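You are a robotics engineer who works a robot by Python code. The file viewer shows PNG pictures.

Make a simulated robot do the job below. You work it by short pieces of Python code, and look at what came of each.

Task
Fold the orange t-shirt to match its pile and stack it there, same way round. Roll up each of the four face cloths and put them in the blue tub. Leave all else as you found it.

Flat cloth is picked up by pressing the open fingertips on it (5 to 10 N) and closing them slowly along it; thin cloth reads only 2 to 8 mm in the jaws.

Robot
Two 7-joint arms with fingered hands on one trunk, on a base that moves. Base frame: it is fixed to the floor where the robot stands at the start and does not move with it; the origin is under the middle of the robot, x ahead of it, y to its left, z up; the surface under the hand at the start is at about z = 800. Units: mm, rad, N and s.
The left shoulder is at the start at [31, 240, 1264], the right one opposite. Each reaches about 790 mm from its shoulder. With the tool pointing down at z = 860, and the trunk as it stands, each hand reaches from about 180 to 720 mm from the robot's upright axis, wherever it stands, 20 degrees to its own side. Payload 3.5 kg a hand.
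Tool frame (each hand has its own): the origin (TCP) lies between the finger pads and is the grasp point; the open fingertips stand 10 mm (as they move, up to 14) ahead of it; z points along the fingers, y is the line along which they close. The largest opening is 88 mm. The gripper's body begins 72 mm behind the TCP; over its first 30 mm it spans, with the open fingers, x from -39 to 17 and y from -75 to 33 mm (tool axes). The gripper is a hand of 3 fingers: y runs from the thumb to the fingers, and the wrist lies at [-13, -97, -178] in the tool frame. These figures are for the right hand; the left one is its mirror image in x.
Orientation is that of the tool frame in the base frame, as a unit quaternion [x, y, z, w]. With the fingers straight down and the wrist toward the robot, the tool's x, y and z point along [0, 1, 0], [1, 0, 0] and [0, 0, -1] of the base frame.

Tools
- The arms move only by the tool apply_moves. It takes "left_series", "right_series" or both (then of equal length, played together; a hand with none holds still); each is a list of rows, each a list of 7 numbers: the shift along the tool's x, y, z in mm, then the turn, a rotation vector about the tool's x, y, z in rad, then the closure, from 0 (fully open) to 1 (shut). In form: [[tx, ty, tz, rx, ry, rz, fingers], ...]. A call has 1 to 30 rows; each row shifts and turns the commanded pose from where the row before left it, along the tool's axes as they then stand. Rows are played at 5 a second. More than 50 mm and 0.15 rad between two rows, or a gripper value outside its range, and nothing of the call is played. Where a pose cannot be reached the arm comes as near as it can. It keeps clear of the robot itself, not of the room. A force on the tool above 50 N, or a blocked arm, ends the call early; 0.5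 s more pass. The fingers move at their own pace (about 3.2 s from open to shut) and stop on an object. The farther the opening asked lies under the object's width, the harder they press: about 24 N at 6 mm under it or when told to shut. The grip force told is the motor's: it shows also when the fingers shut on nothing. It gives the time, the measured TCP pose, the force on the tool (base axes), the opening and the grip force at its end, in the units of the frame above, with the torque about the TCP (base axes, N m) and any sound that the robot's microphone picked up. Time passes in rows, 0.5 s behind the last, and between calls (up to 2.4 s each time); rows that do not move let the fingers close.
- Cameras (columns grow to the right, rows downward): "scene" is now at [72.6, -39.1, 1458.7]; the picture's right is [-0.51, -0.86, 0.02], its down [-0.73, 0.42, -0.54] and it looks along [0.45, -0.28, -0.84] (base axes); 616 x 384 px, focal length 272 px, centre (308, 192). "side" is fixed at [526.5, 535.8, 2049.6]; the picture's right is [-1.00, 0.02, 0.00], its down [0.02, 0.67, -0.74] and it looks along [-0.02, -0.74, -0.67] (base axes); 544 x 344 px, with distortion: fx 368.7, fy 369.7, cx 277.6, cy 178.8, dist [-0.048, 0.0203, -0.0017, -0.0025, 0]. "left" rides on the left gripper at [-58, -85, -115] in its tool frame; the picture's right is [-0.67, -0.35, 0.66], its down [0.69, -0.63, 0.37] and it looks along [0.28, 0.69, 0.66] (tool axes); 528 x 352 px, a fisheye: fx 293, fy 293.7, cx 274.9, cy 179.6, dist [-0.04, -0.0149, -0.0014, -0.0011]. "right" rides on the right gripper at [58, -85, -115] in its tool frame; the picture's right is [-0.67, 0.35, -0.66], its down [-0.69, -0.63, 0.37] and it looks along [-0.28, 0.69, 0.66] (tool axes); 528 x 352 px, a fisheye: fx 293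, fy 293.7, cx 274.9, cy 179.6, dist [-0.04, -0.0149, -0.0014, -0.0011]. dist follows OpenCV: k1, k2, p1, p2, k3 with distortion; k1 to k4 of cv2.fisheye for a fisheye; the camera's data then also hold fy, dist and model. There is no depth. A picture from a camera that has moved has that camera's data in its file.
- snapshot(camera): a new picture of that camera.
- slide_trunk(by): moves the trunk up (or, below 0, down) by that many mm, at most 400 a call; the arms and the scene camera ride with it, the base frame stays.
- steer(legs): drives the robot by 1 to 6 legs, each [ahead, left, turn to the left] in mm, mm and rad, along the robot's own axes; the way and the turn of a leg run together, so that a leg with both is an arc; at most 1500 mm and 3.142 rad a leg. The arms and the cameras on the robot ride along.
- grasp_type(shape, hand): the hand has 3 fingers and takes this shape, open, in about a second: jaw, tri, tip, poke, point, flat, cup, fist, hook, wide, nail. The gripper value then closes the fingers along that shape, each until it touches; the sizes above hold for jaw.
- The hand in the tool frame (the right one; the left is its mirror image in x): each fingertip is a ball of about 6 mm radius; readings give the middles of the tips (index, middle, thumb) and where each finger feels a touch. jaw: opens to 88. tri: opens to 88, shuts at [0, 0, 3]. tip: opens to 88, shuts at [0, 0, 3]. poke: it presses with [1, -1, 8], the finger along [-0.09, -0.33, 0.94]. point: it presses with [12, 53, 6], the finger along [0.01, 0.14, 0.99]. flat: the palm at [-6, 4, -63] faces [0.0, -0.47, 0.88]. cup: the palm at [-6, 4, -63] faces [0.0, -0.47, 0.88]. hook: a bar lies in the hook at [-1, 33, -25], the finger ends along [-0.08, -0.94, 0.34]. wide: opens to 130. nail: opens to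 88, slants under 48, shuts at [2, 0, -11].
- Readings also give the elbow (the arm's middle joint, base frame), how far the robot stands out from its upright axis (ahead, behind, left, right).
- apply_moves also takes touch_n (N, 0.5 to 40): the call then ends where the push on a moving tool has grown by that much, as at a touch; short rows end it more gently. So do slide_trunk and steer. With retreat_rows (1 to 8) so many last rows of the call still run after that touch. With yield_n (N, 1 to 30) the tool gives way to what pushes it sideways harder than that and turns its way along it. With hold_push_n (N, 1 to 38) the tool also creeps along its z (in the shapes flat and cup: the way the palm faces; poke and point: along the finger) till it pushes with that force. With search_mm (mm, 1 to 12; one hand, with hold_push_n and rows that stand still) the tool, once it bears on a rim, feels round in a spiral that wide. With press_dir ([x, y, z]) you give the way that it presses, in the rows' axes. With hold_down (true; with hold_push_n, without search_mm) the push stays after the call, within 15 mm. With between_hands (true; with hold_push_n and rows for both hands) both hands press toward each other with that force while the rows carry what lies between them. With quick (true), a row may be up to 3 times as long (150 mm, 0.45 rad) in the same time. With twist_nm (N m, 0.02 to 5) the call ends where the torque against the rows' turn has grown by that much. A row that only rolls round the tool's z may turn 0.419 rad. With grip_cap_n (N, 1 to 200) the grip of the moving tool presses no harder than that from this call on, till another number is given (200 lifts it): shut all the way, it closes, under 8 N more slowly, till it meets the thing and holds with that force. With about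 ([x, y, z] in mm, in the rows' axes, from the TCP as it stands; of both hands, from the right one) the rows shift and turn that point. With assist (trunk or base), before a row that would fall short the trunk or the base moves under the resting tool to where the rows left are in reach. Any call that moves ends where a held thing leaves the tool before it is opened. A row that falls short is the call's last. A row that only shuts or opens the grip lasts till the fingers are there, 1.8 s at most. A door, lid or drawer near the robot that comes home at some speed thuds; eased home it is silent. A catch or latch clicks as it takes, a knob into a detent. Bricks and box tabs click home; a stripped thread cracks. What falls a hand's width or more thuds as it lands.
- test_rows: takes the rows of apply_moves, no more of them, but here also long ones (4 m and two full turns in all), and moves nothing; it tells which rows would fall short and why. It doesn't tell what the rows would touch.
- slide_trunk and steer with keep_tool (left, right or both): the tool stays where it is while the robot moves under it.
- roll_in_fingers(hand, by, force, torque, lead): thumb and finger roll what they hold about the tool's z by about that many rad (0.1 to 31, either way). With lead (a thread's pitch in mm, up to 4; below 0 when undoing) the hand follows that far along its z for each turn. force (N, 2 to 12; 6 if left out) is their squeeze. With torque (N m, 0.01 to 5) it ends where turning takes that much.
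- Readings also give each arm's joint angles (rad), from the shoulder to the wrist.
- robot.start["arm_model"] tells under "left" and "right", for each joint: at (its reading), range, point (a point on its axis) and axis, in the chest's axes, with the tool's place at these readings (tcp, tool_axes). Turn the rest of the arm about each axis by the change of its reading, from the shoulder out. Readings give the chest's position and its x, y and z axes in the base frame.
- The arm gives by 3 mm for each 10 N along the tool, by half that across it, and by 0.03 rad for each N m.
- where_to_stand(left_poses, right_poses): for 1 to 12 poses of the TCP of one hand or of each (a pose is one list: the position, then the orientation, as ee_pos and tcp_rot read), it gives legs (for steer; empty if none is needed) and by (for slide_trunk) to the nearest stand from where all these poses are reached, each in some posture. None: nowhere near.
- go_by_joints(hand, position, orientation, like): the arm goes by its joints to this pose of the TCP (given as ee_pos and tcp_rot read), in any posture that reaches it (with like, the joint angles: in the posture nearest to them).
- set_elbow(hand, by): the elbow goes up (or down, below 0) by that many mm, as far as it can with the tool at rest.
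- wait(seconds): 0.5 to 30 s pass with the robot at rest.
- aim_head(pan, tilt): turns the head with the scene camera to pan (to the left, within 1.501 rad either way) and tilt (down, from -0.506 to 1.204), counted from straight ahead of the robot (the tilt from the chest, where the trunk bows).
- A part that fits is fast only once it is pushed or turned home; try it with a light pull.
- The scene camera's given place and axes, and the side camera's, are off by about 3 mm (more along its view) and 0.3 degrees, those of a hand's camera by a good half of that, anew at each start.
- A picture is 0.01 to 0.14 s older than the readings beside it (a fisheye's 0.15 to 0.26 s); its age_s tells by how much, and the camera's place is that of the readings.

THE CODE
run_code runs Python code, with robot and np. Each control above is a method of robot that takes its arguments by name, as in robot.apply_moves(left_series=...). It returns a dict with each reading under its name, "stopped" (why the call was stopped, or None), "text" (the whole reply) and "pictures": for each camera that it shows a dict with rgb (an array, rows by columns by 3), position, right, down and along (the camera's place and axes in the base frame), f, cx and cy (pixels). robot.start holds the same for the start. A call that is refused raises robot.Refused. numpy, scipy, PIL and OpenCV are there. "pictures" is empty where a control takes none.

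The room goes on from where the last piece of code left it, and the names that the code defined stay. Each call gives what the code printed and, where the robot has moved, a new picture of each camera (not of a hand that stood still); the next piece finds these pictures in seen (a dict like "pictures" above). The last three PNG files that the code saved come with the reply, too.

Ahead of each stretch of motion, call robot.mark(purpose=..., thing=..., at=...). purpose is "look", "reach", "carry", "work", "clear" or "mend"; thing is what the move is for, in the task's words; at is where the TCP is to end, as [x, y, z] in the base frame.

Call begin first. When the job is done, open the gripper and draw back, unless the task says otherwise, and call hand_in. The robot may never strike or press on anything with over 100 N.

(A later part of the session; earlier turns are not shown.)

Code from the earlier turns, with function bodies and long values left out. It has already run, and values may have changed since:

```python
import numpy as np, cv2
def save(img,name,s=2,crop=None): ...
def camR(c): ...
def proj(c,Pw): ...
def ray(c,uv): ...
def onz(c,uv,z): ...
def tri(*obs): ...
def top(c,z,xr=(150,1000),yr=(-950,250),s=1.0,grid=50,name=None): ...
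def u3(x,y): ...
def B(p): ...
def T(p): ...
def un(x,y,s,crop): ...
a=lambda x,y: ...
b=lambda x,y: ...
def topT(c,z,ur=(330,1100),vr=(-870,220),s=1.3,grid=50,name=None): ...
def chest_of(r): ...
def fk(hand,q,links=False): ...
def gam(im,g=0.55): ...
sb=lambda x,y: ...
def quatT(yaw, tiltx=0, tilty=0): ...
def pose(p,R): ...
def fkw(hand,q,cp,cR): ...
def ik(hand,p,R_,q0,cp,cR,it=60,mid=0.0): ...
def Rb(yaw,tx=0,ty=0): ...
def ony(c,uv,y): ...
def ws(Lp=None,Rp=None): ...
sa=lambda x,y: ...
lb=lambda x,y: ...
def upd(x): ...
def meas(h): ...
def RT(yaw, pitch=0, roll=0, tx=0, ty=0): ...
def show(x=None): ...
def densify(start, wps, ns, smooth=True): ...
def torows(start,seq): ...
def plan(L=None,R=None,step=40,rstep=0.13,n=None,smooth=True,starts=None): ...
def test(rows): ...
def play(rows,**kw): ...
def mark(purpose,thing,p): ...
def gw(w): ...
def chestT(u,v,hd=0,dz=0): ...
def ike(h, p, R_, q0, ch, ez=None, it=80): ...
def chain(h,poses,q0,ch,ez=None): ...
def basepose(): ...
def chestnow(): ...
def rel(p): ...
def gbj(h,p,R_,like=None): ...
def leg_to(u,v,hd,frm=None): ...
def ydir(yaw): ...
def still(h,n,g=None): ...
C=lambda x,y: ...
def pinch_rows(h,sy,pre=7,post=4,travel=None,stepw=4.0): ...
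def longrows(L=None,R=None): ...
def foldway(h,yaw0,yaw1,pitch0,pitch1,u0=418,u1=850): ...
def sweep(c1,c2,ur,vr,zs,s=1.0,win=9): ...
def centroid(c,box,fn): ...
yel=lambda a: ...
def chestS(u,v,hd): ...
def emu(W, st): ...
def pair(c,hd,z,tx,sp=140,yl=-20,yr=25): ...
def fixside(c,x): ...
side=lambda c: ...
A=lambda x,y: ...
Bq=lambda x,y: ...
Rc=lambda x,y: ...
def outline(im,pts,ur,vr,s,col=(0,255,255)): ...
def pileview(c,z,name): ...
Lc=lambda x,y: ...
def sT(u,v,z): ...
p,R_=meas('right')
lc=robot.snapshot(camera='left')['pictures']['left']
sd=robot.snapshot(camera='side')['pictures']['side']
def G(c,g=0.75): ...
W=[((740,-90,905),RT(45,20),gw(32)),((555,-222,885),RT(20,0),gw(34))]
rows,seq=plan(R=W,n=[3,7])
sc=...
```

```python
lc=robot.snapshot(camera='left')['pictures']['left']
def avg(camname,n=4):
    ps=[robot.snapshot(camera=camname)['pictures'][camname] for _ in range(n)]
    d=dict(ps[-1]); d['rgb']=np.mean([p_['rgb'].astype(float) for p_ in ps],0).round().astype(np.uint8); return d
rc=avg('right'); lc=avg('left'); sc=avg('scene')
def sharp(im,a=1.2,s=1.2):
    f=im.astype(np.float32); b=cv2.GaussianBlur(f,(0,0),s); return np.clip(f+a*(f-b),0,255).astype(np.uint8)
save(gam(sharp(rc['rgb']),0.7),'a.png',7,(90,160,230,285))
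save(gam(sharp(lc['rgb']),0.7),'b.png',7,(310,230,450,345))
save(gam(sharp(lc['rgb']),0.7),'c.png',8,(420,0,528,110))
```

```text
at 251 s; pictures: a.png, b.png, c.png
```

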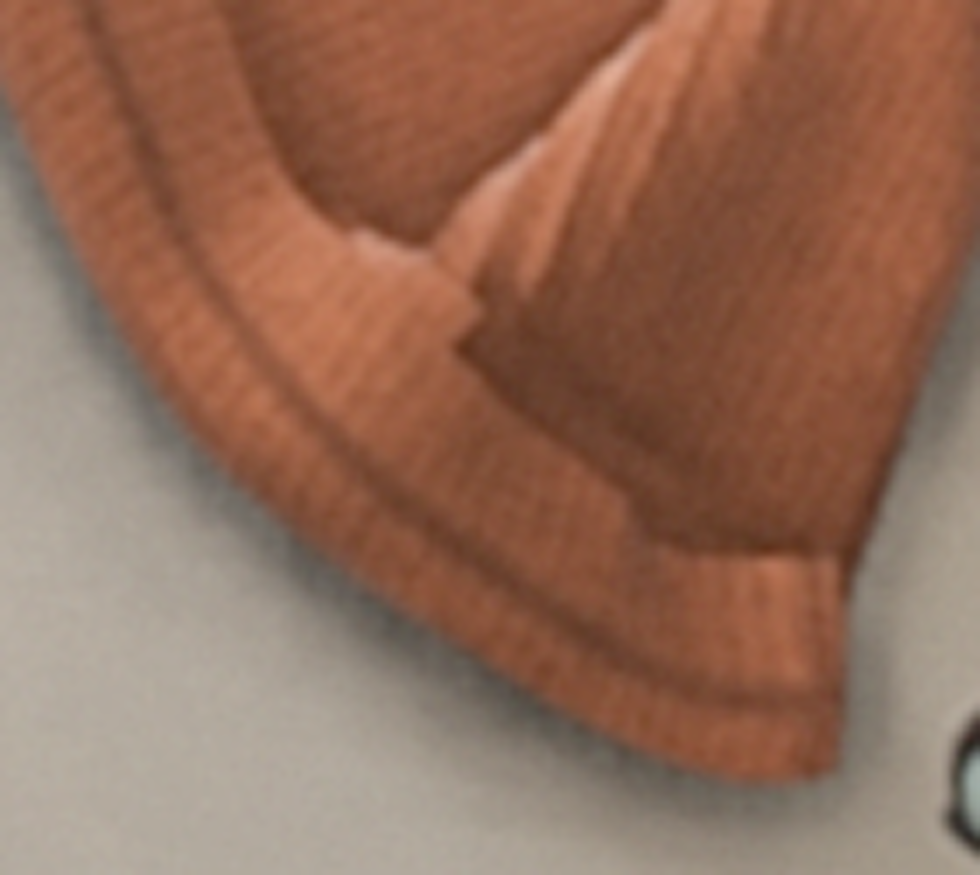

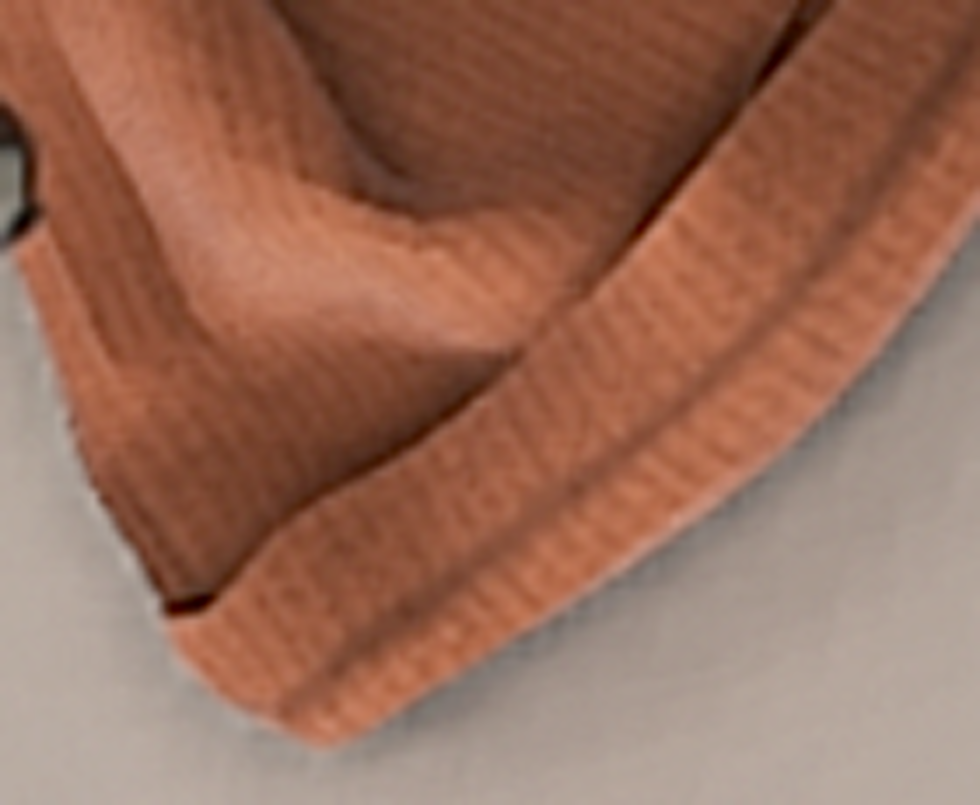

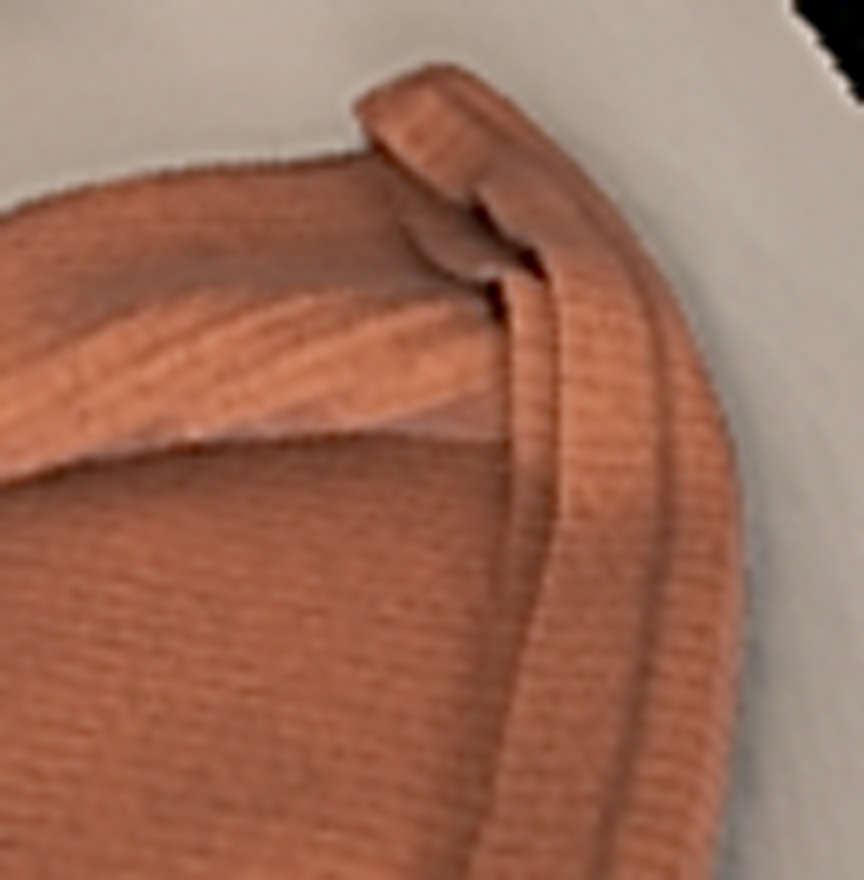

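```python
def tt(*a):
    r=tri(*a); return r
print('R free corner', tt((rc,un(840,555,7,(90,160))),(lc,un(357,105,8,(420,0)))))
print('R bend corner', tt((rc,un(835,770,7,(90,160))),(lc,un(440,65,8,(420,0)))))
print('R free notch', tt((rc,un(458,345,7,(90,160))),(lc,un(478,195,8,(420,0)))))
for c,nm in ((rc,'a.png'),(lc,'b.png'),(sc,'c.png')):
    d=dict(c); d['rgb']=gam(sharp(c['rgb']),0.7); topT(d,822,(480,680),(-270,110),3.2,grid=25,name=nm)
```

```text
R free corner (array([ 465.58267159, -389.98285115,  817.60639092]), [0.8, 0.8])
R bend corner (array([ 450.30287017, -405.04670144,  810.33712846]), [1.7, 1.7])
R free notch (array([ 450.75047441, -347.24697817,  832.74301662]), [5.6, 5.6])
at 251 s; pictures: a.png, b.png, c.png
```

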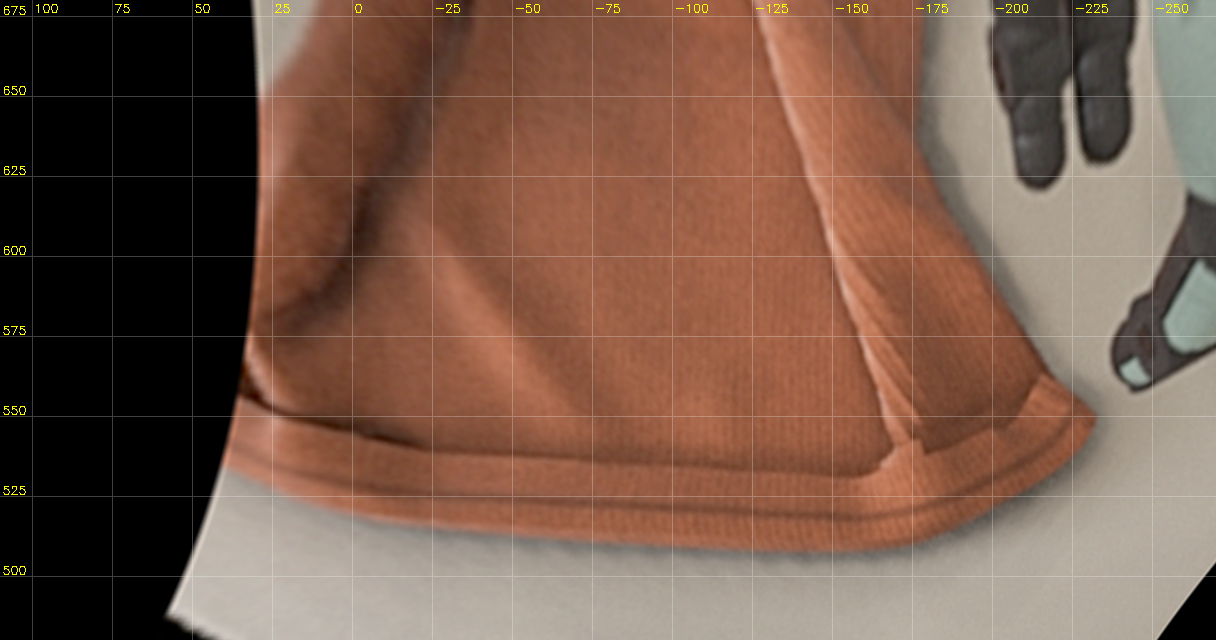

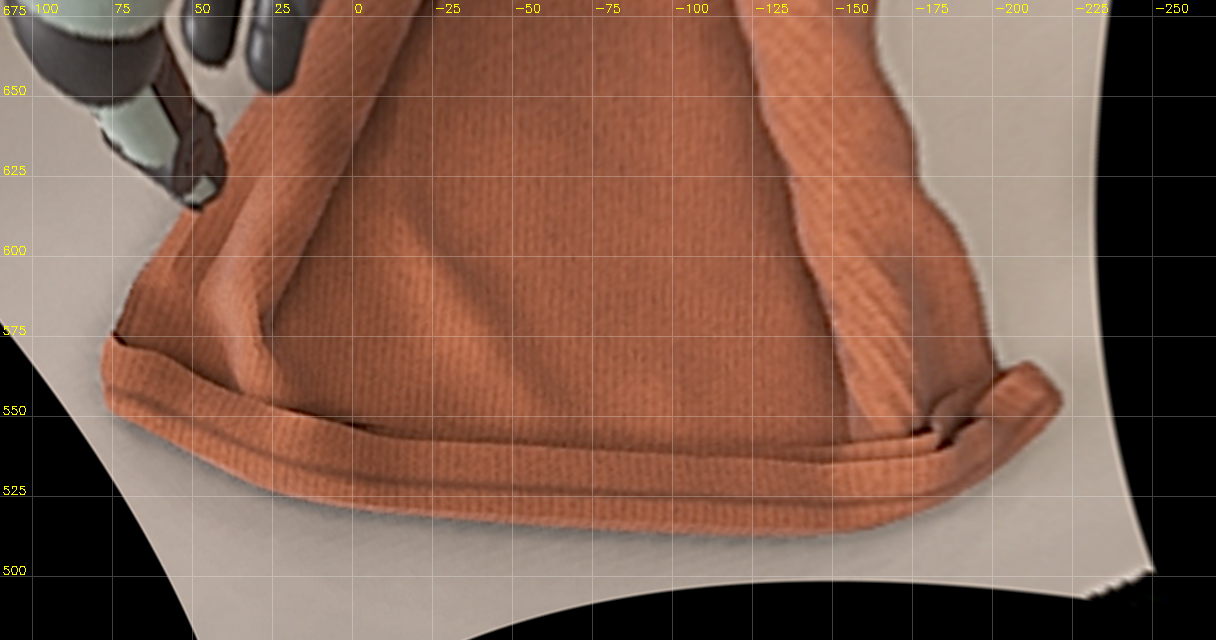

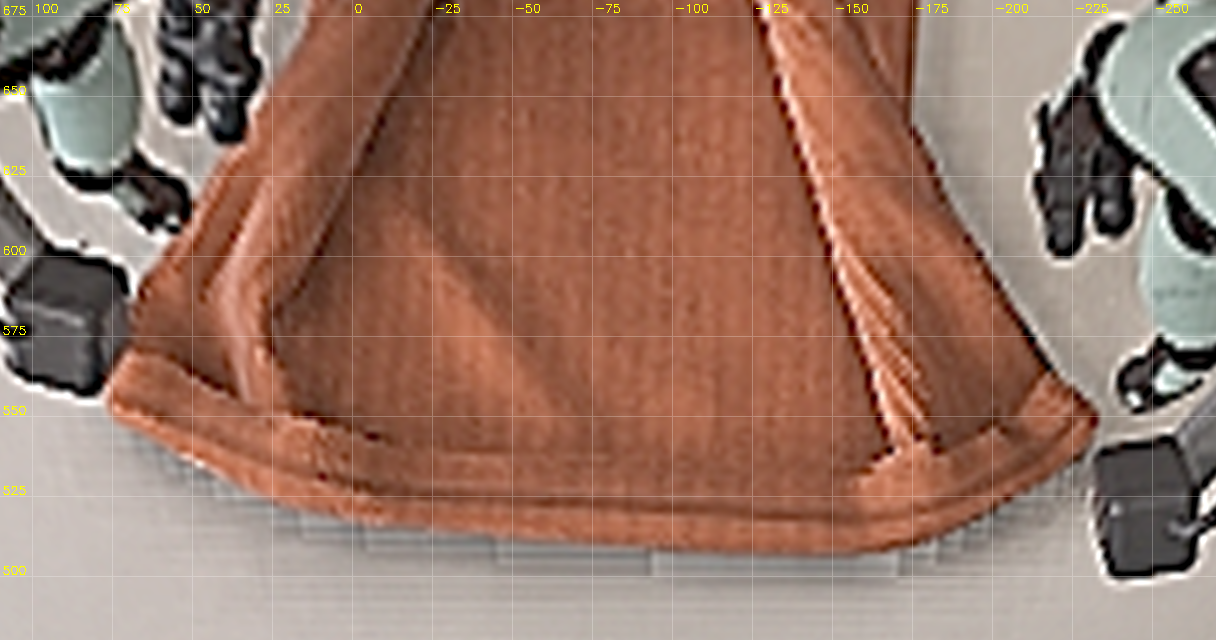

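```python
def spreadW(F,yaw,w,z,tx=0):
    # TCP such that the finger tips stand at F for opening w
    R_=RT(yaw,tx=tx); p=np.array([F[0],F[1],z])-ydir(yaw)*(w/2+6); return (p,R_,gw(w))
for yl,yr in ((-25,25),(-35,35),(-45,45)):
    L=[spreadW((578,-16),yl,14,870),spreadW((578,-16),yl,14,812),spreadW((578,-16),yl,88,812)]
    R=[spreadW((574,-138),yr,14,870),spreadW((574,-138),yr,14,812),spreadW((574,-138),yr,88,812)]
    print(yl,yr); test(longrows(L,R))
for u in (870,890,910):
  for pt in (0,15,30):
    L=[((700,-15,900),RT(-20,pt),.6),((u,-15,812),RT(-20,pt),.6)]; R=[((700,-165,900),RT(20,pt),.6),((u,-165,812),RT(20,pt),.6)]
    print(u,pt,end=' '); test(longrows(L,R))
```

```text
-25 25
3 rows; ['every row is in reach']
-35 35
3 rows; ['every row is in reach']
-45 45
3 rows; ['every row is in reach']
870 0 2 rows; ['right hand would fall short: row 2 (row 2: the arm is stretched; short by 4.0 mm and 0.0 rad; the last pose is in reach with the trunk moved by -100.0 mm; with assist the robot looks for a place from which the rows are in reach)']
870 15 2 rows; ['every row is in reach']
870 30 2 rows; ['every row is in reach']
890 0 2 rows; ['left hand would fall short: row 2 (row 2: the arm is stretched; short by 15.0 mm and 0.0 rad; the last pose is in reach with the trunk moved by -100.0 mm; with assist the robot looks for a place from which the rows are in reach)', 'right hand would fall short: row 2 (row 2: the arm is stretched; short by 24.0 mm and 0.0 rad; the last pose is in reach with the trunk moved by -150.0 mm; with assist the robot looks for a place from which the rows are in reach)']
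890 15 2 rows; ['every row is in reach']
890 30 2 rows; ['every row is in reach']
910 0 2 rows; ['left hand would fall short: row 2 (row 2: the arm is stretched; short by 34.0 mm and 0.0 rad; the last pose is in reach with the trunk moved by -150.0 mm; with assist the robot looks for a place from which the rows are in reach)', 'right hand would fall short: row 2 (row 2: the arm is stretched; short by 43.0 mm and 0.0 rad; the last pose is in reach with the trunk moved by -150.0 mm; with assist the robot looks for a place from which the rows are in reach)']
910 15 2 rows; ['right hand would fall short: row 2 (row 2: the arm is stretched; short by 9.0 mm and 0.0 rad; the last pose is in reach with the trunk moved by -100.0 mm; with assist the robot looks for a place from which the rows are in reach)']
910 30 2 rows; ['every row is in reach']
at 251 s; pictures: scene, side
```

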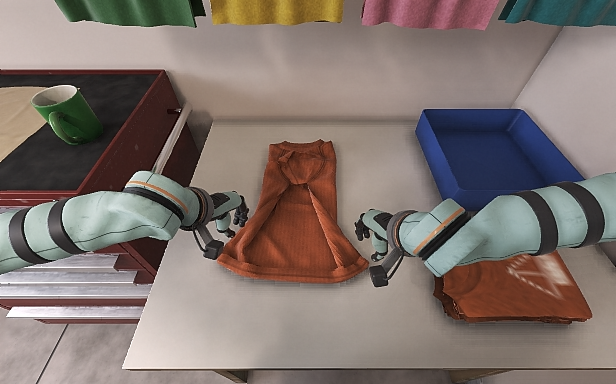

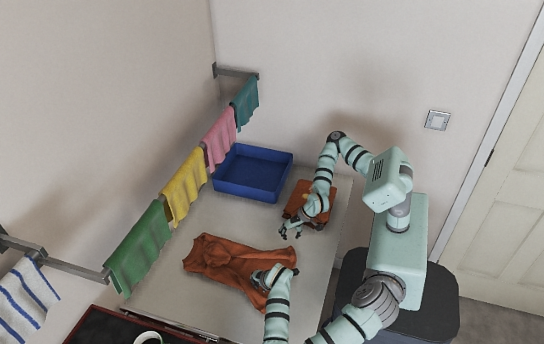

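```python
print(RT(0,tx=4)[:,1])
yl,yr=-28,28
Lh=spreadW((582,-17),yl,14,872,4); Ll=spreadW((582,-17),yl,14,822,4)
Rh=spreadW((576,-134),yr,14,872,4); Rl=spreadW((576,-134),yr,14,822,4)
# end poses for the reach test
Le=spreadW((542,-17),yl,88,811,4); Re=spreadW((536,-134),yr,88,811,4)
test(longrows([Lh,Ll,Le],[Rh,Rl,Re]))
rows,seq=plan([Lh,Ll],[Rh,Rl],n=[4,3])
if test(rows):
    mark('reach','orange t-shirt',Rl[0])
    x=play(rows); show()
```

```text
[ 0.99756405  0.         -0.06975647]
3 rows; ['every row is in reach']
7 rows; ['every row is in reach']
t 252.6 stopped: None
left p [570.4 -10.5 821.5] y [ 0.88 -0.47 -0.07] z [-0.06  0.03 -1.  ] F [-0.9 -2.3  1. ] w 13.6 f 0.1 elb [ 418.  316. 1005.] q [0.899, 0.901, -1.045, 2.194, 1.056, -1.508, 1.382]
right p [ 565.1 -139.8  821.9] y [ 0.88  0.46 -0.07] z [-0.06 -0.03 -1.  ] F [-0.9  0.1  0.2] w 13.3 f 0.0 elb [ 500. -462. 1100.] q [1.436, 0.77, -1.597, 2.119, 1.009, -1.342, 1.819]
base [ 143. -110.] -0.0 chest [ 168. -109. 1138.] [0.9329, -0.3252, -0.1549] [-215.0, 239.0] [470.0, 260.0, 490.0, 420.0]
  > left joints allow a turn about the tool's z of: [5.061, -0.873]
  > right joints allow a turn about the tool's z of: [0.873, -0.698]
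at 253 s; pictures: scene, right, left, side
```

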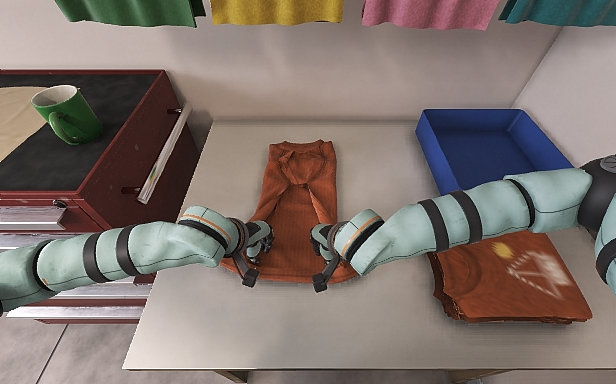

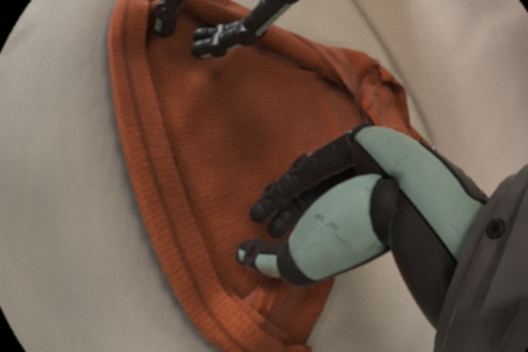

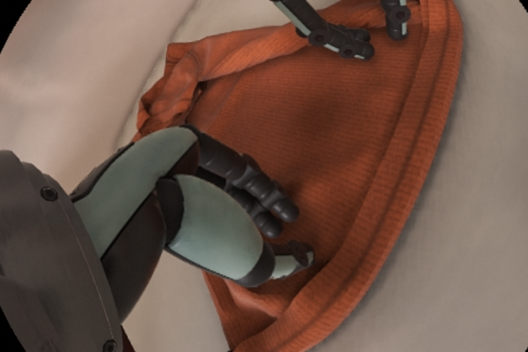

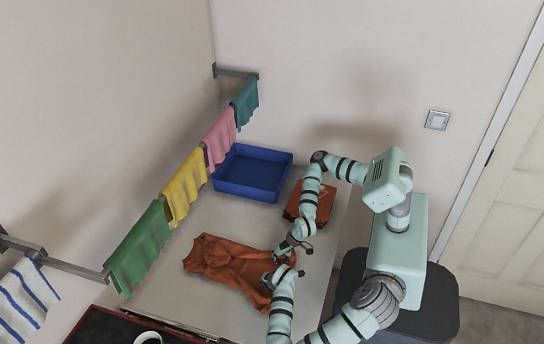

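```python
rows={}
for h,yaw in (('left',yl),('right',yr)):
    p,R_=meas(h); r=still(h,5)
    n=14
    for i in range(1,n+1):
        d=R_.T@(-ydir(yaw)*37/n+np.array([-1.0,0,0]))
        r.append([*d,0,0,0,gw(14+(88-14)*i/n)])
    for i in range(4):
        d=R_.T@np.array([-6.5,0,0]); r.append([*d,0,0,0,0.0])
    rows[h]=[[float(v) for v in q] for q in r]
mark('work','orange t-shirt',(500,-160,811))
x=play(rows,hold_push_n=4); show()
```

```text
t 257.7 stopped: None
left p [497.9   6.8 813.6] y [ 0.88 -0.47 -0.06] z [-0.05  0.03 -1.  ] F [ 2.2 -0.4  6.4] w 79.5 f 0.0 elb [379. 341. 993.] q [0.747, 0.974, -1.077, 2.431, 0.923, -1.6, 1.518]
right p [ 493.3 -158.3  813.8] y [ 0.88  0.47 -0.06] z [-0.05 -0.03 -1.  ] F [-0.5  1.5  4.4] w 82.9 f 0.0 elb [ 486. -479. 1074.] q [1.33, 0.799, -1.634, 2.353, 0.909, -1.552, 2.018]
base [ 143. -110.] -0.0 chest [ 166. -109. 1138.] [0.9331, -0.3252, -0.1536] [-215.0, 239.0] [420.0, 260.0, 520.0, 440.0]
  > left joints allow a turn about the tool's z of: [5.236, -0.698]
  > right joints allow a turn about the tool's z of: [0.698, -1.047]
at 258 s; pictures: scene, right, left, side
```

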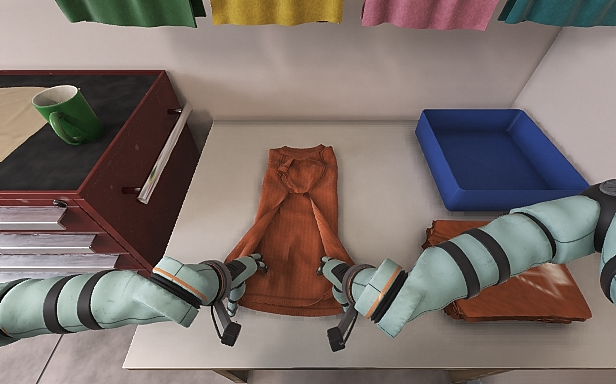

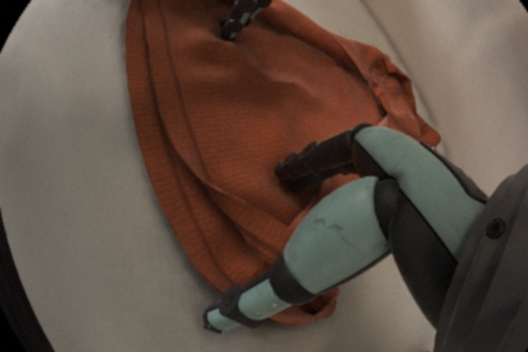

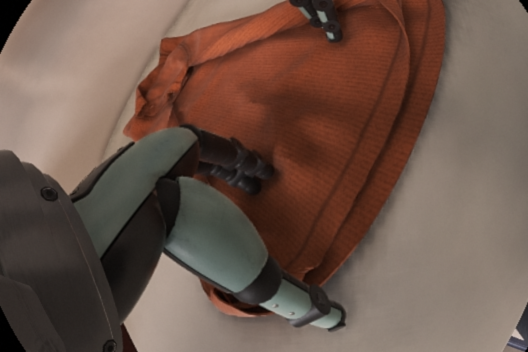

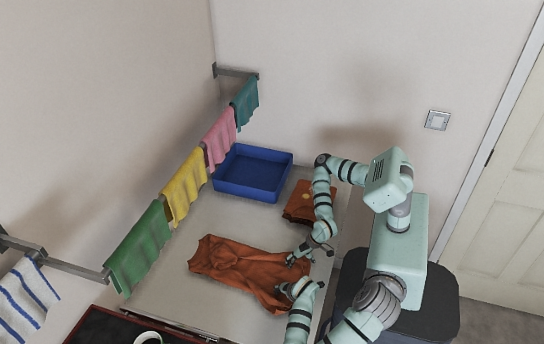

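```python
rc=avg('right',2); lc=avg('left',2); sc=avg('scene',2); sd=avg('side',2)
save(gam(sharp(rc['rgb']),0.65),'a.png',4,(110,60,380,352))
save(gam(sharp(lc['rgb']),0.65),'b.png',3.4,(170,0,460,352))
save(gam(sharp(sd['rgb']),0.7),'c.png',7,(180,220,330,335))
```

```text
at 263 s; pictures: a.png, b.png, c.png
```

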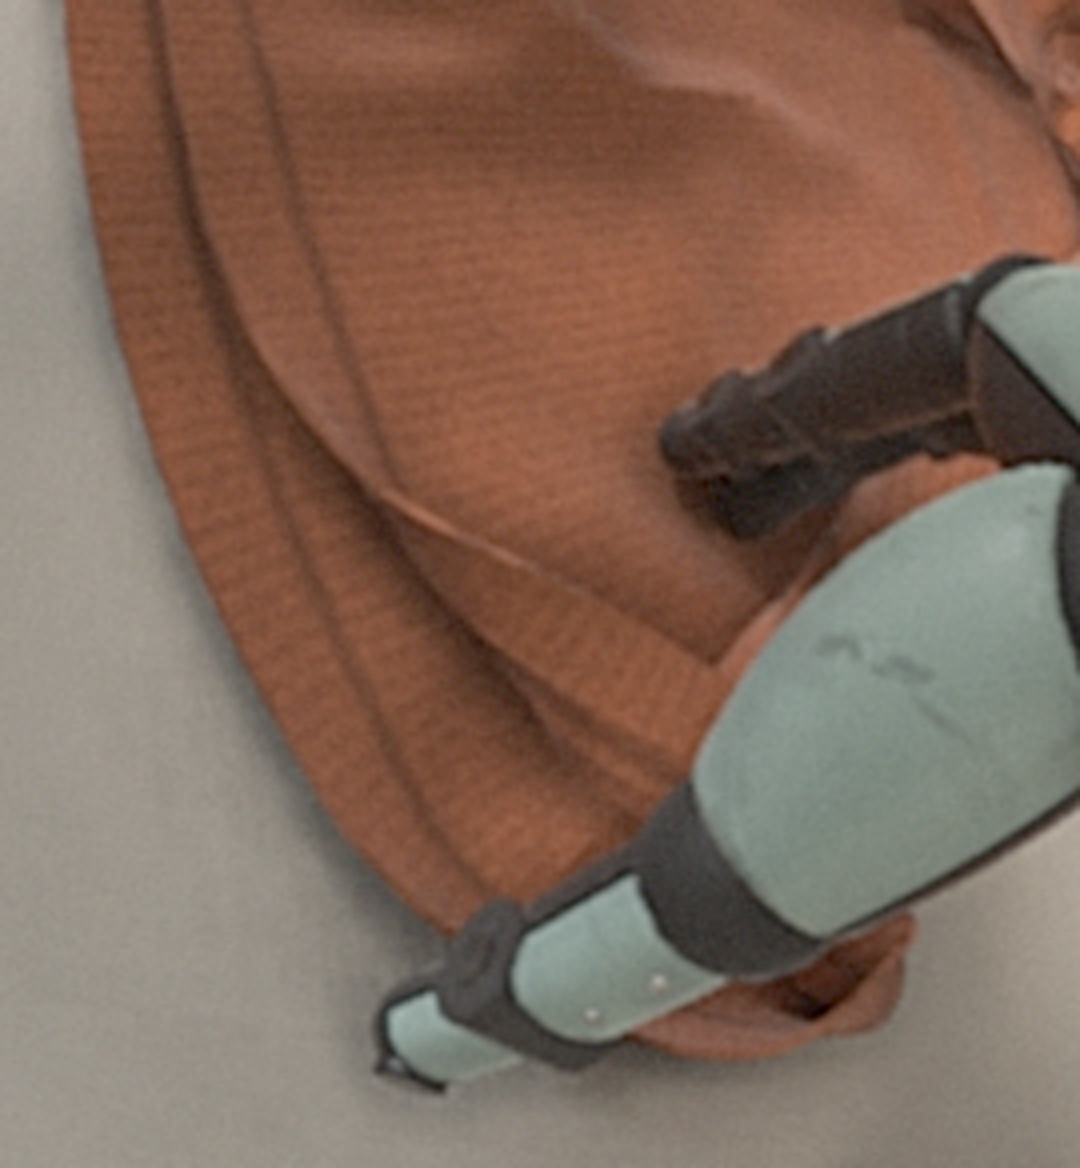

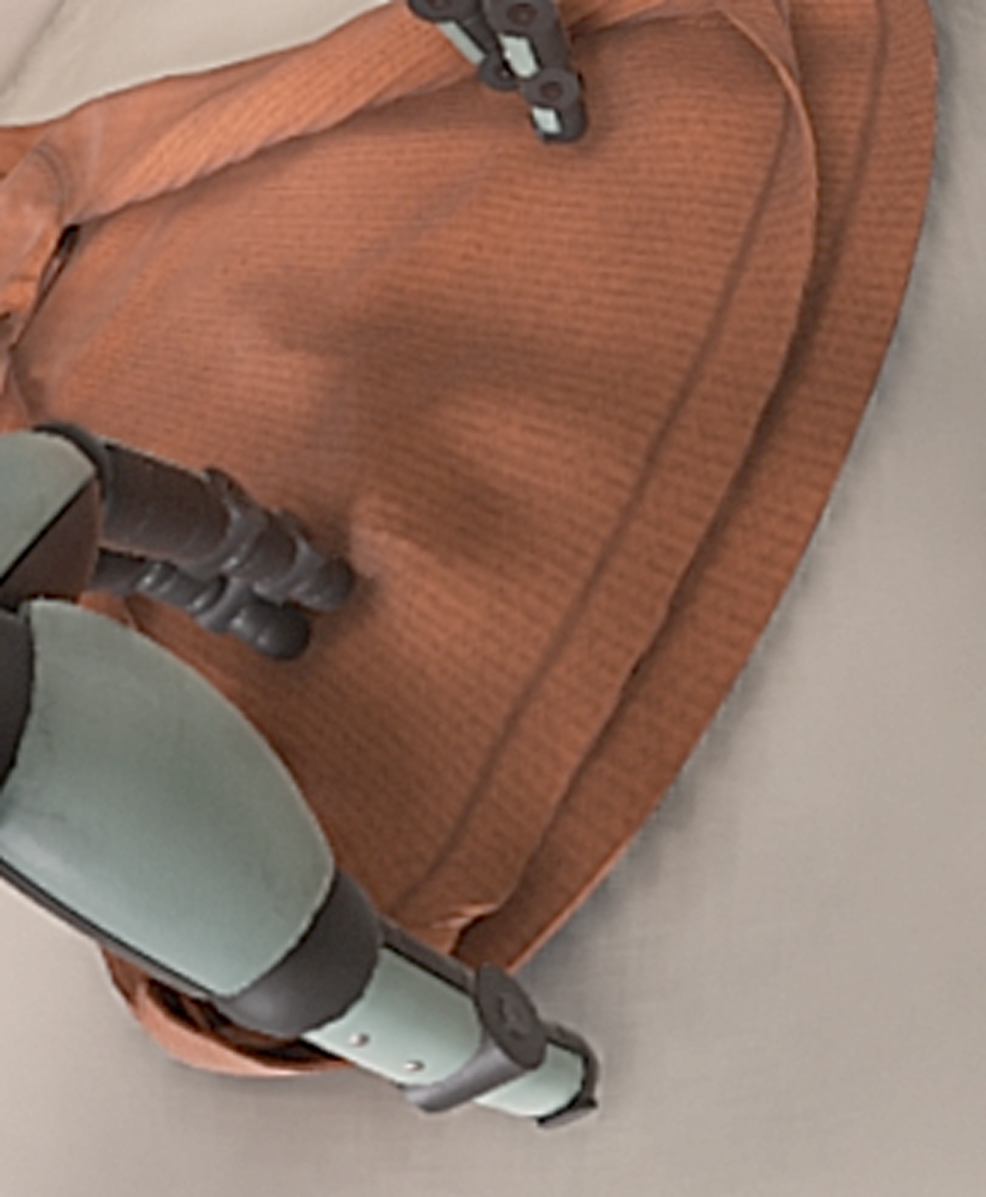

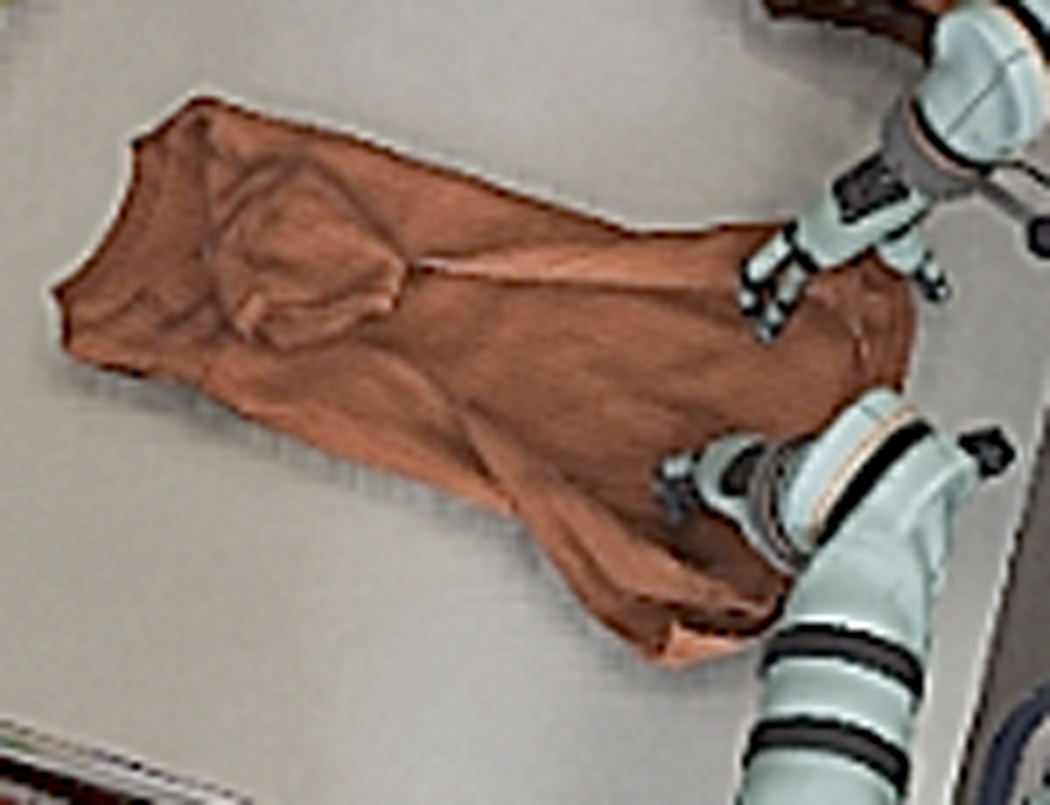

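```python
pl,Rl_=meas('left'); pr,Rr_=meas('right')
L=[(pl+[0,0,45],Rl_,gw(76)),((497,66,885),RT(-55),gw(44))]
R=[(pr+[0,0,45],Rr_,gw(76)),((497,-228,885),RT(55),gw(44))]
rows,seq=plan(L,R,n=[3,6])
if test(rows):
    mark('reach','orange t-shirt',R[-1][0])
    x=play(rows); show()
    rc=avg('right',2); lc=avg('left',2); sc=avg('scene',2); sd=avg('side',2)
    save(gam(sharp(rc['rgb']),0.7),'a.png',3,(30,0,380,352))
    save(gam(sharp(lc['rgb']),0.7),'b.png',3,(170,0,520,352))
    d=dict(sc); d['rgb']=gam(sharp(sc['rgb'],.6),0.75); topT(d,812,(410,940),(-290,130),2.0,name='c.png')
```

```text
9 rows; ['every row is in reach']
t 268.1 stopped: None
left p [497.4  65.8 883.9] y [ 0.57 -0.82 -0.01] z [-0.01  0.01 -1.  ] F [-0.8 -2.6 -0.4] w 42.3 f 0.1 elb [ 312.  402. 1044.] q [0.494, 1.255, -0.531, 2.464, 1.454, -1.232, 0.557]
right p [ 496.8 -228.1  884.2] y [ 0.58  0.82 -0.01] z [-0.01 -0.   -1.  ] F [-1.3  1.3  0.5] w 49.3 f 2.3 elb [ 412. -582. 1163.] q [1.422, 1.306, -1.576, 2.494, 1.018, -0.874, 1.089]
base [ 143. -110.] -0.0 chest [ 166. -109. 1138.] [0.9332, -0.3252, -0.1528] [-215.0, 239.0] [400.0, 260.0, 580.0, 540.0]
  > left joints allow a turn about the tool's z of: [4.538, -0.175]
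  > right joints allow a turn about the tool's z of: [0.0, -0.349]
at 268 s; pictures: scene, right, left, side, a.png, b.png, c.png
```

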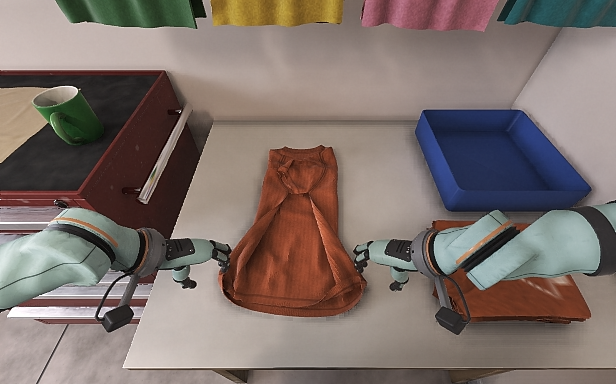

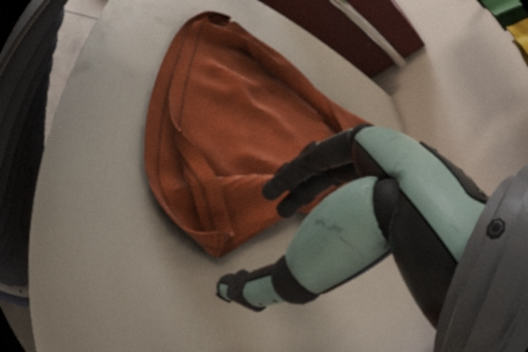

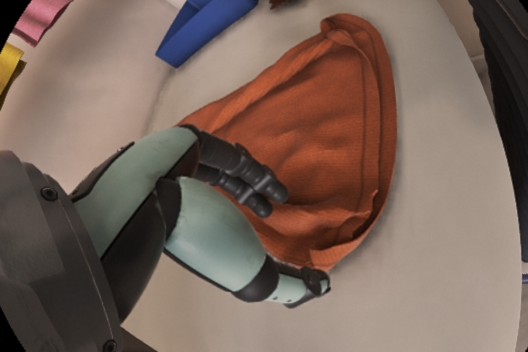

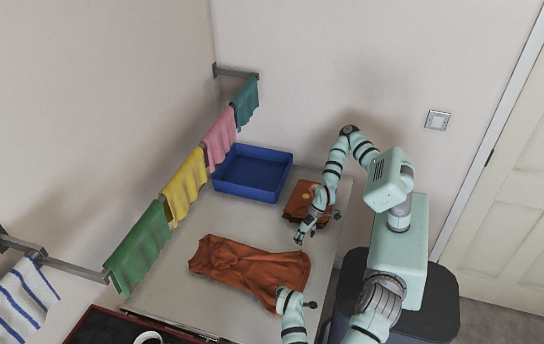

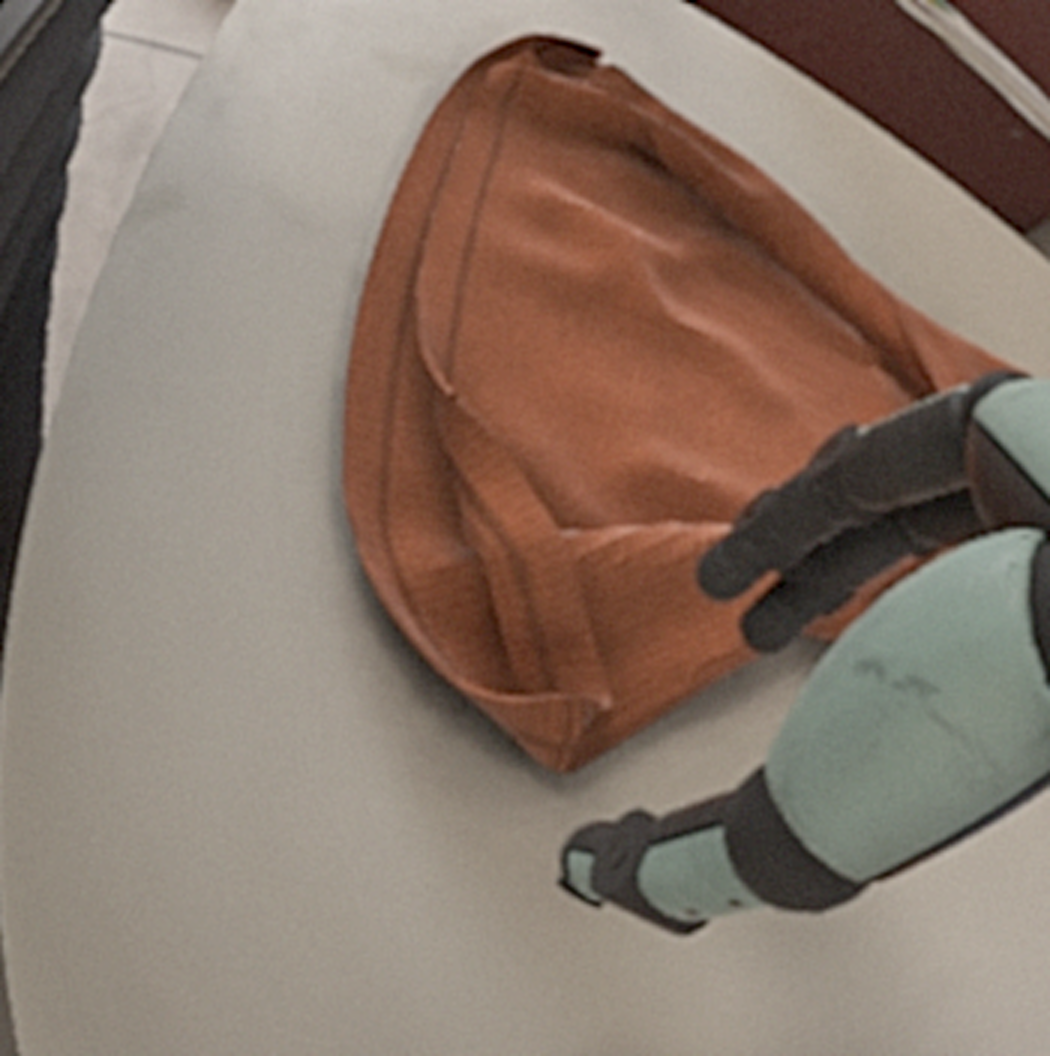

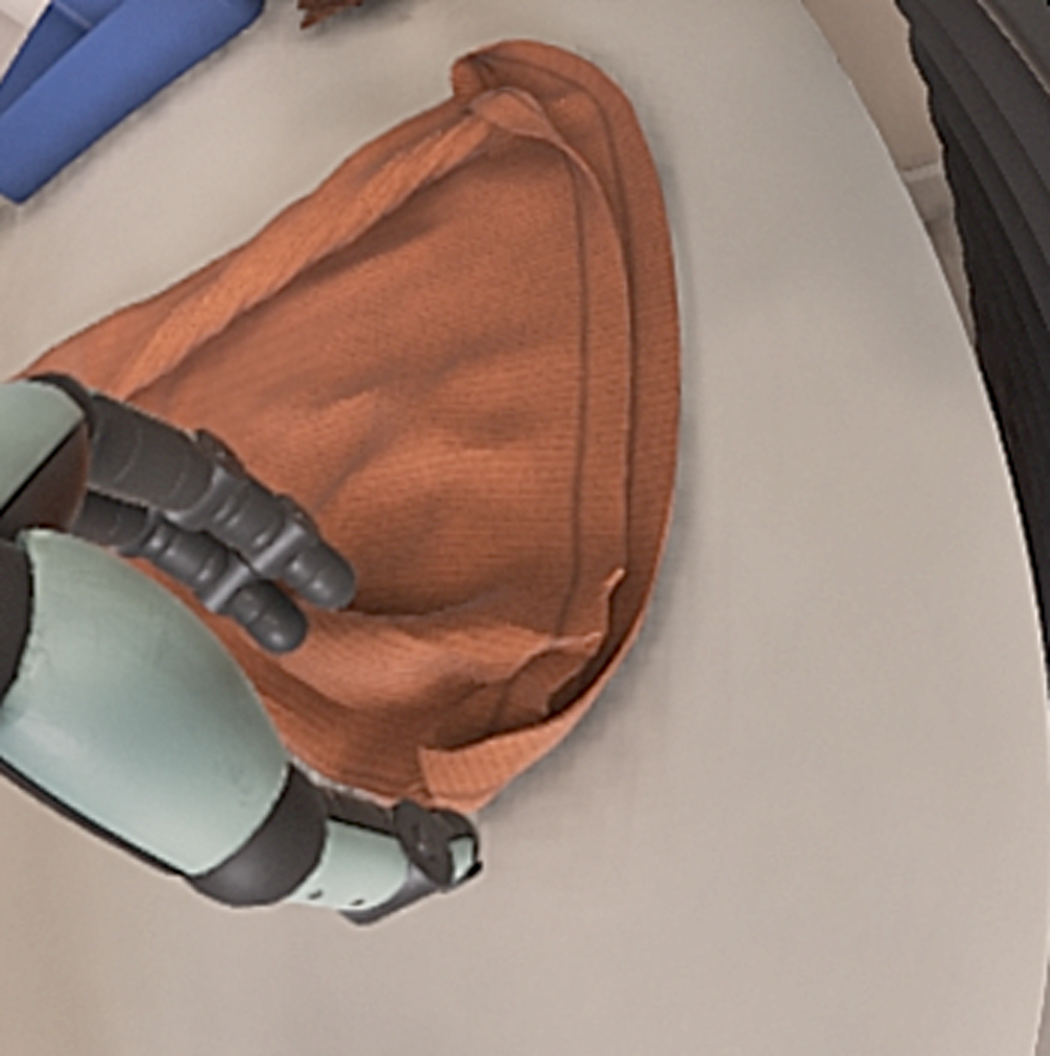

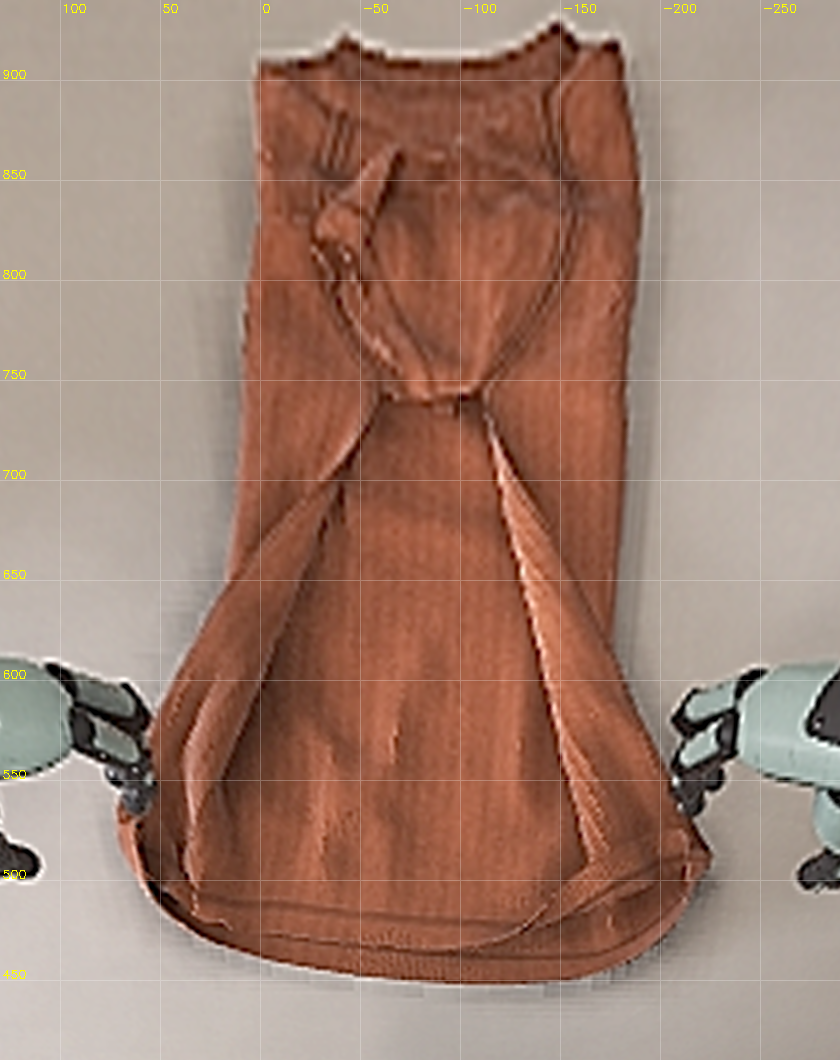

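```python
def t3(*a):
    p,e=tri(*a); return T(p).round(1),e
A=lambda x,y: un(x,y,3,(30,0)); Bq=lambda x,y: un(x,y,3,(170,0))
print('R tip',t3((rc,A(610,705)),(lc,Bq(453,66))))
print('R tip2',t3((rc,A(578,700)),(lc,Bq(470,55))))
print('R foot',T(onz(rc,A(565,770),806)).round(1))
print('L tip',t3((rc,A(602,52)),(lc,Bq(420,748))))
save(gam(sharp(sc['rgb']),0.7),'a.png',9,(210,255,290,325))
save(gam(sharp(sc['rgb']),0.7),'b.png',9,(300,255,380,325))
save(gam(sharp(rc['rgb']),0.7),'c.png',9,(150,150,270,270))
for nm,c in (('sc',sc),('rc',rc),('lc',lc)): print(nm,T(c['position']).round(0))
```

```text
R tip (array([ 520.2, -212.2,  820.6]), [0.1, 0.1])
R tip2 (array([ 510.6, -212. ,  821.7]), [0.2, 0.2])
R foot [ 514.9 -226.7  806. ]
L tip (array([523.3,  60.6, 823. ]), [2.2, 2.2])
sc [ 303. -110. 1340.]
rc [ 400. -264. 1000.]
lc [ 403.  102. 1000.]
at 268 s; pictures: a.png, b.png, c.png
```

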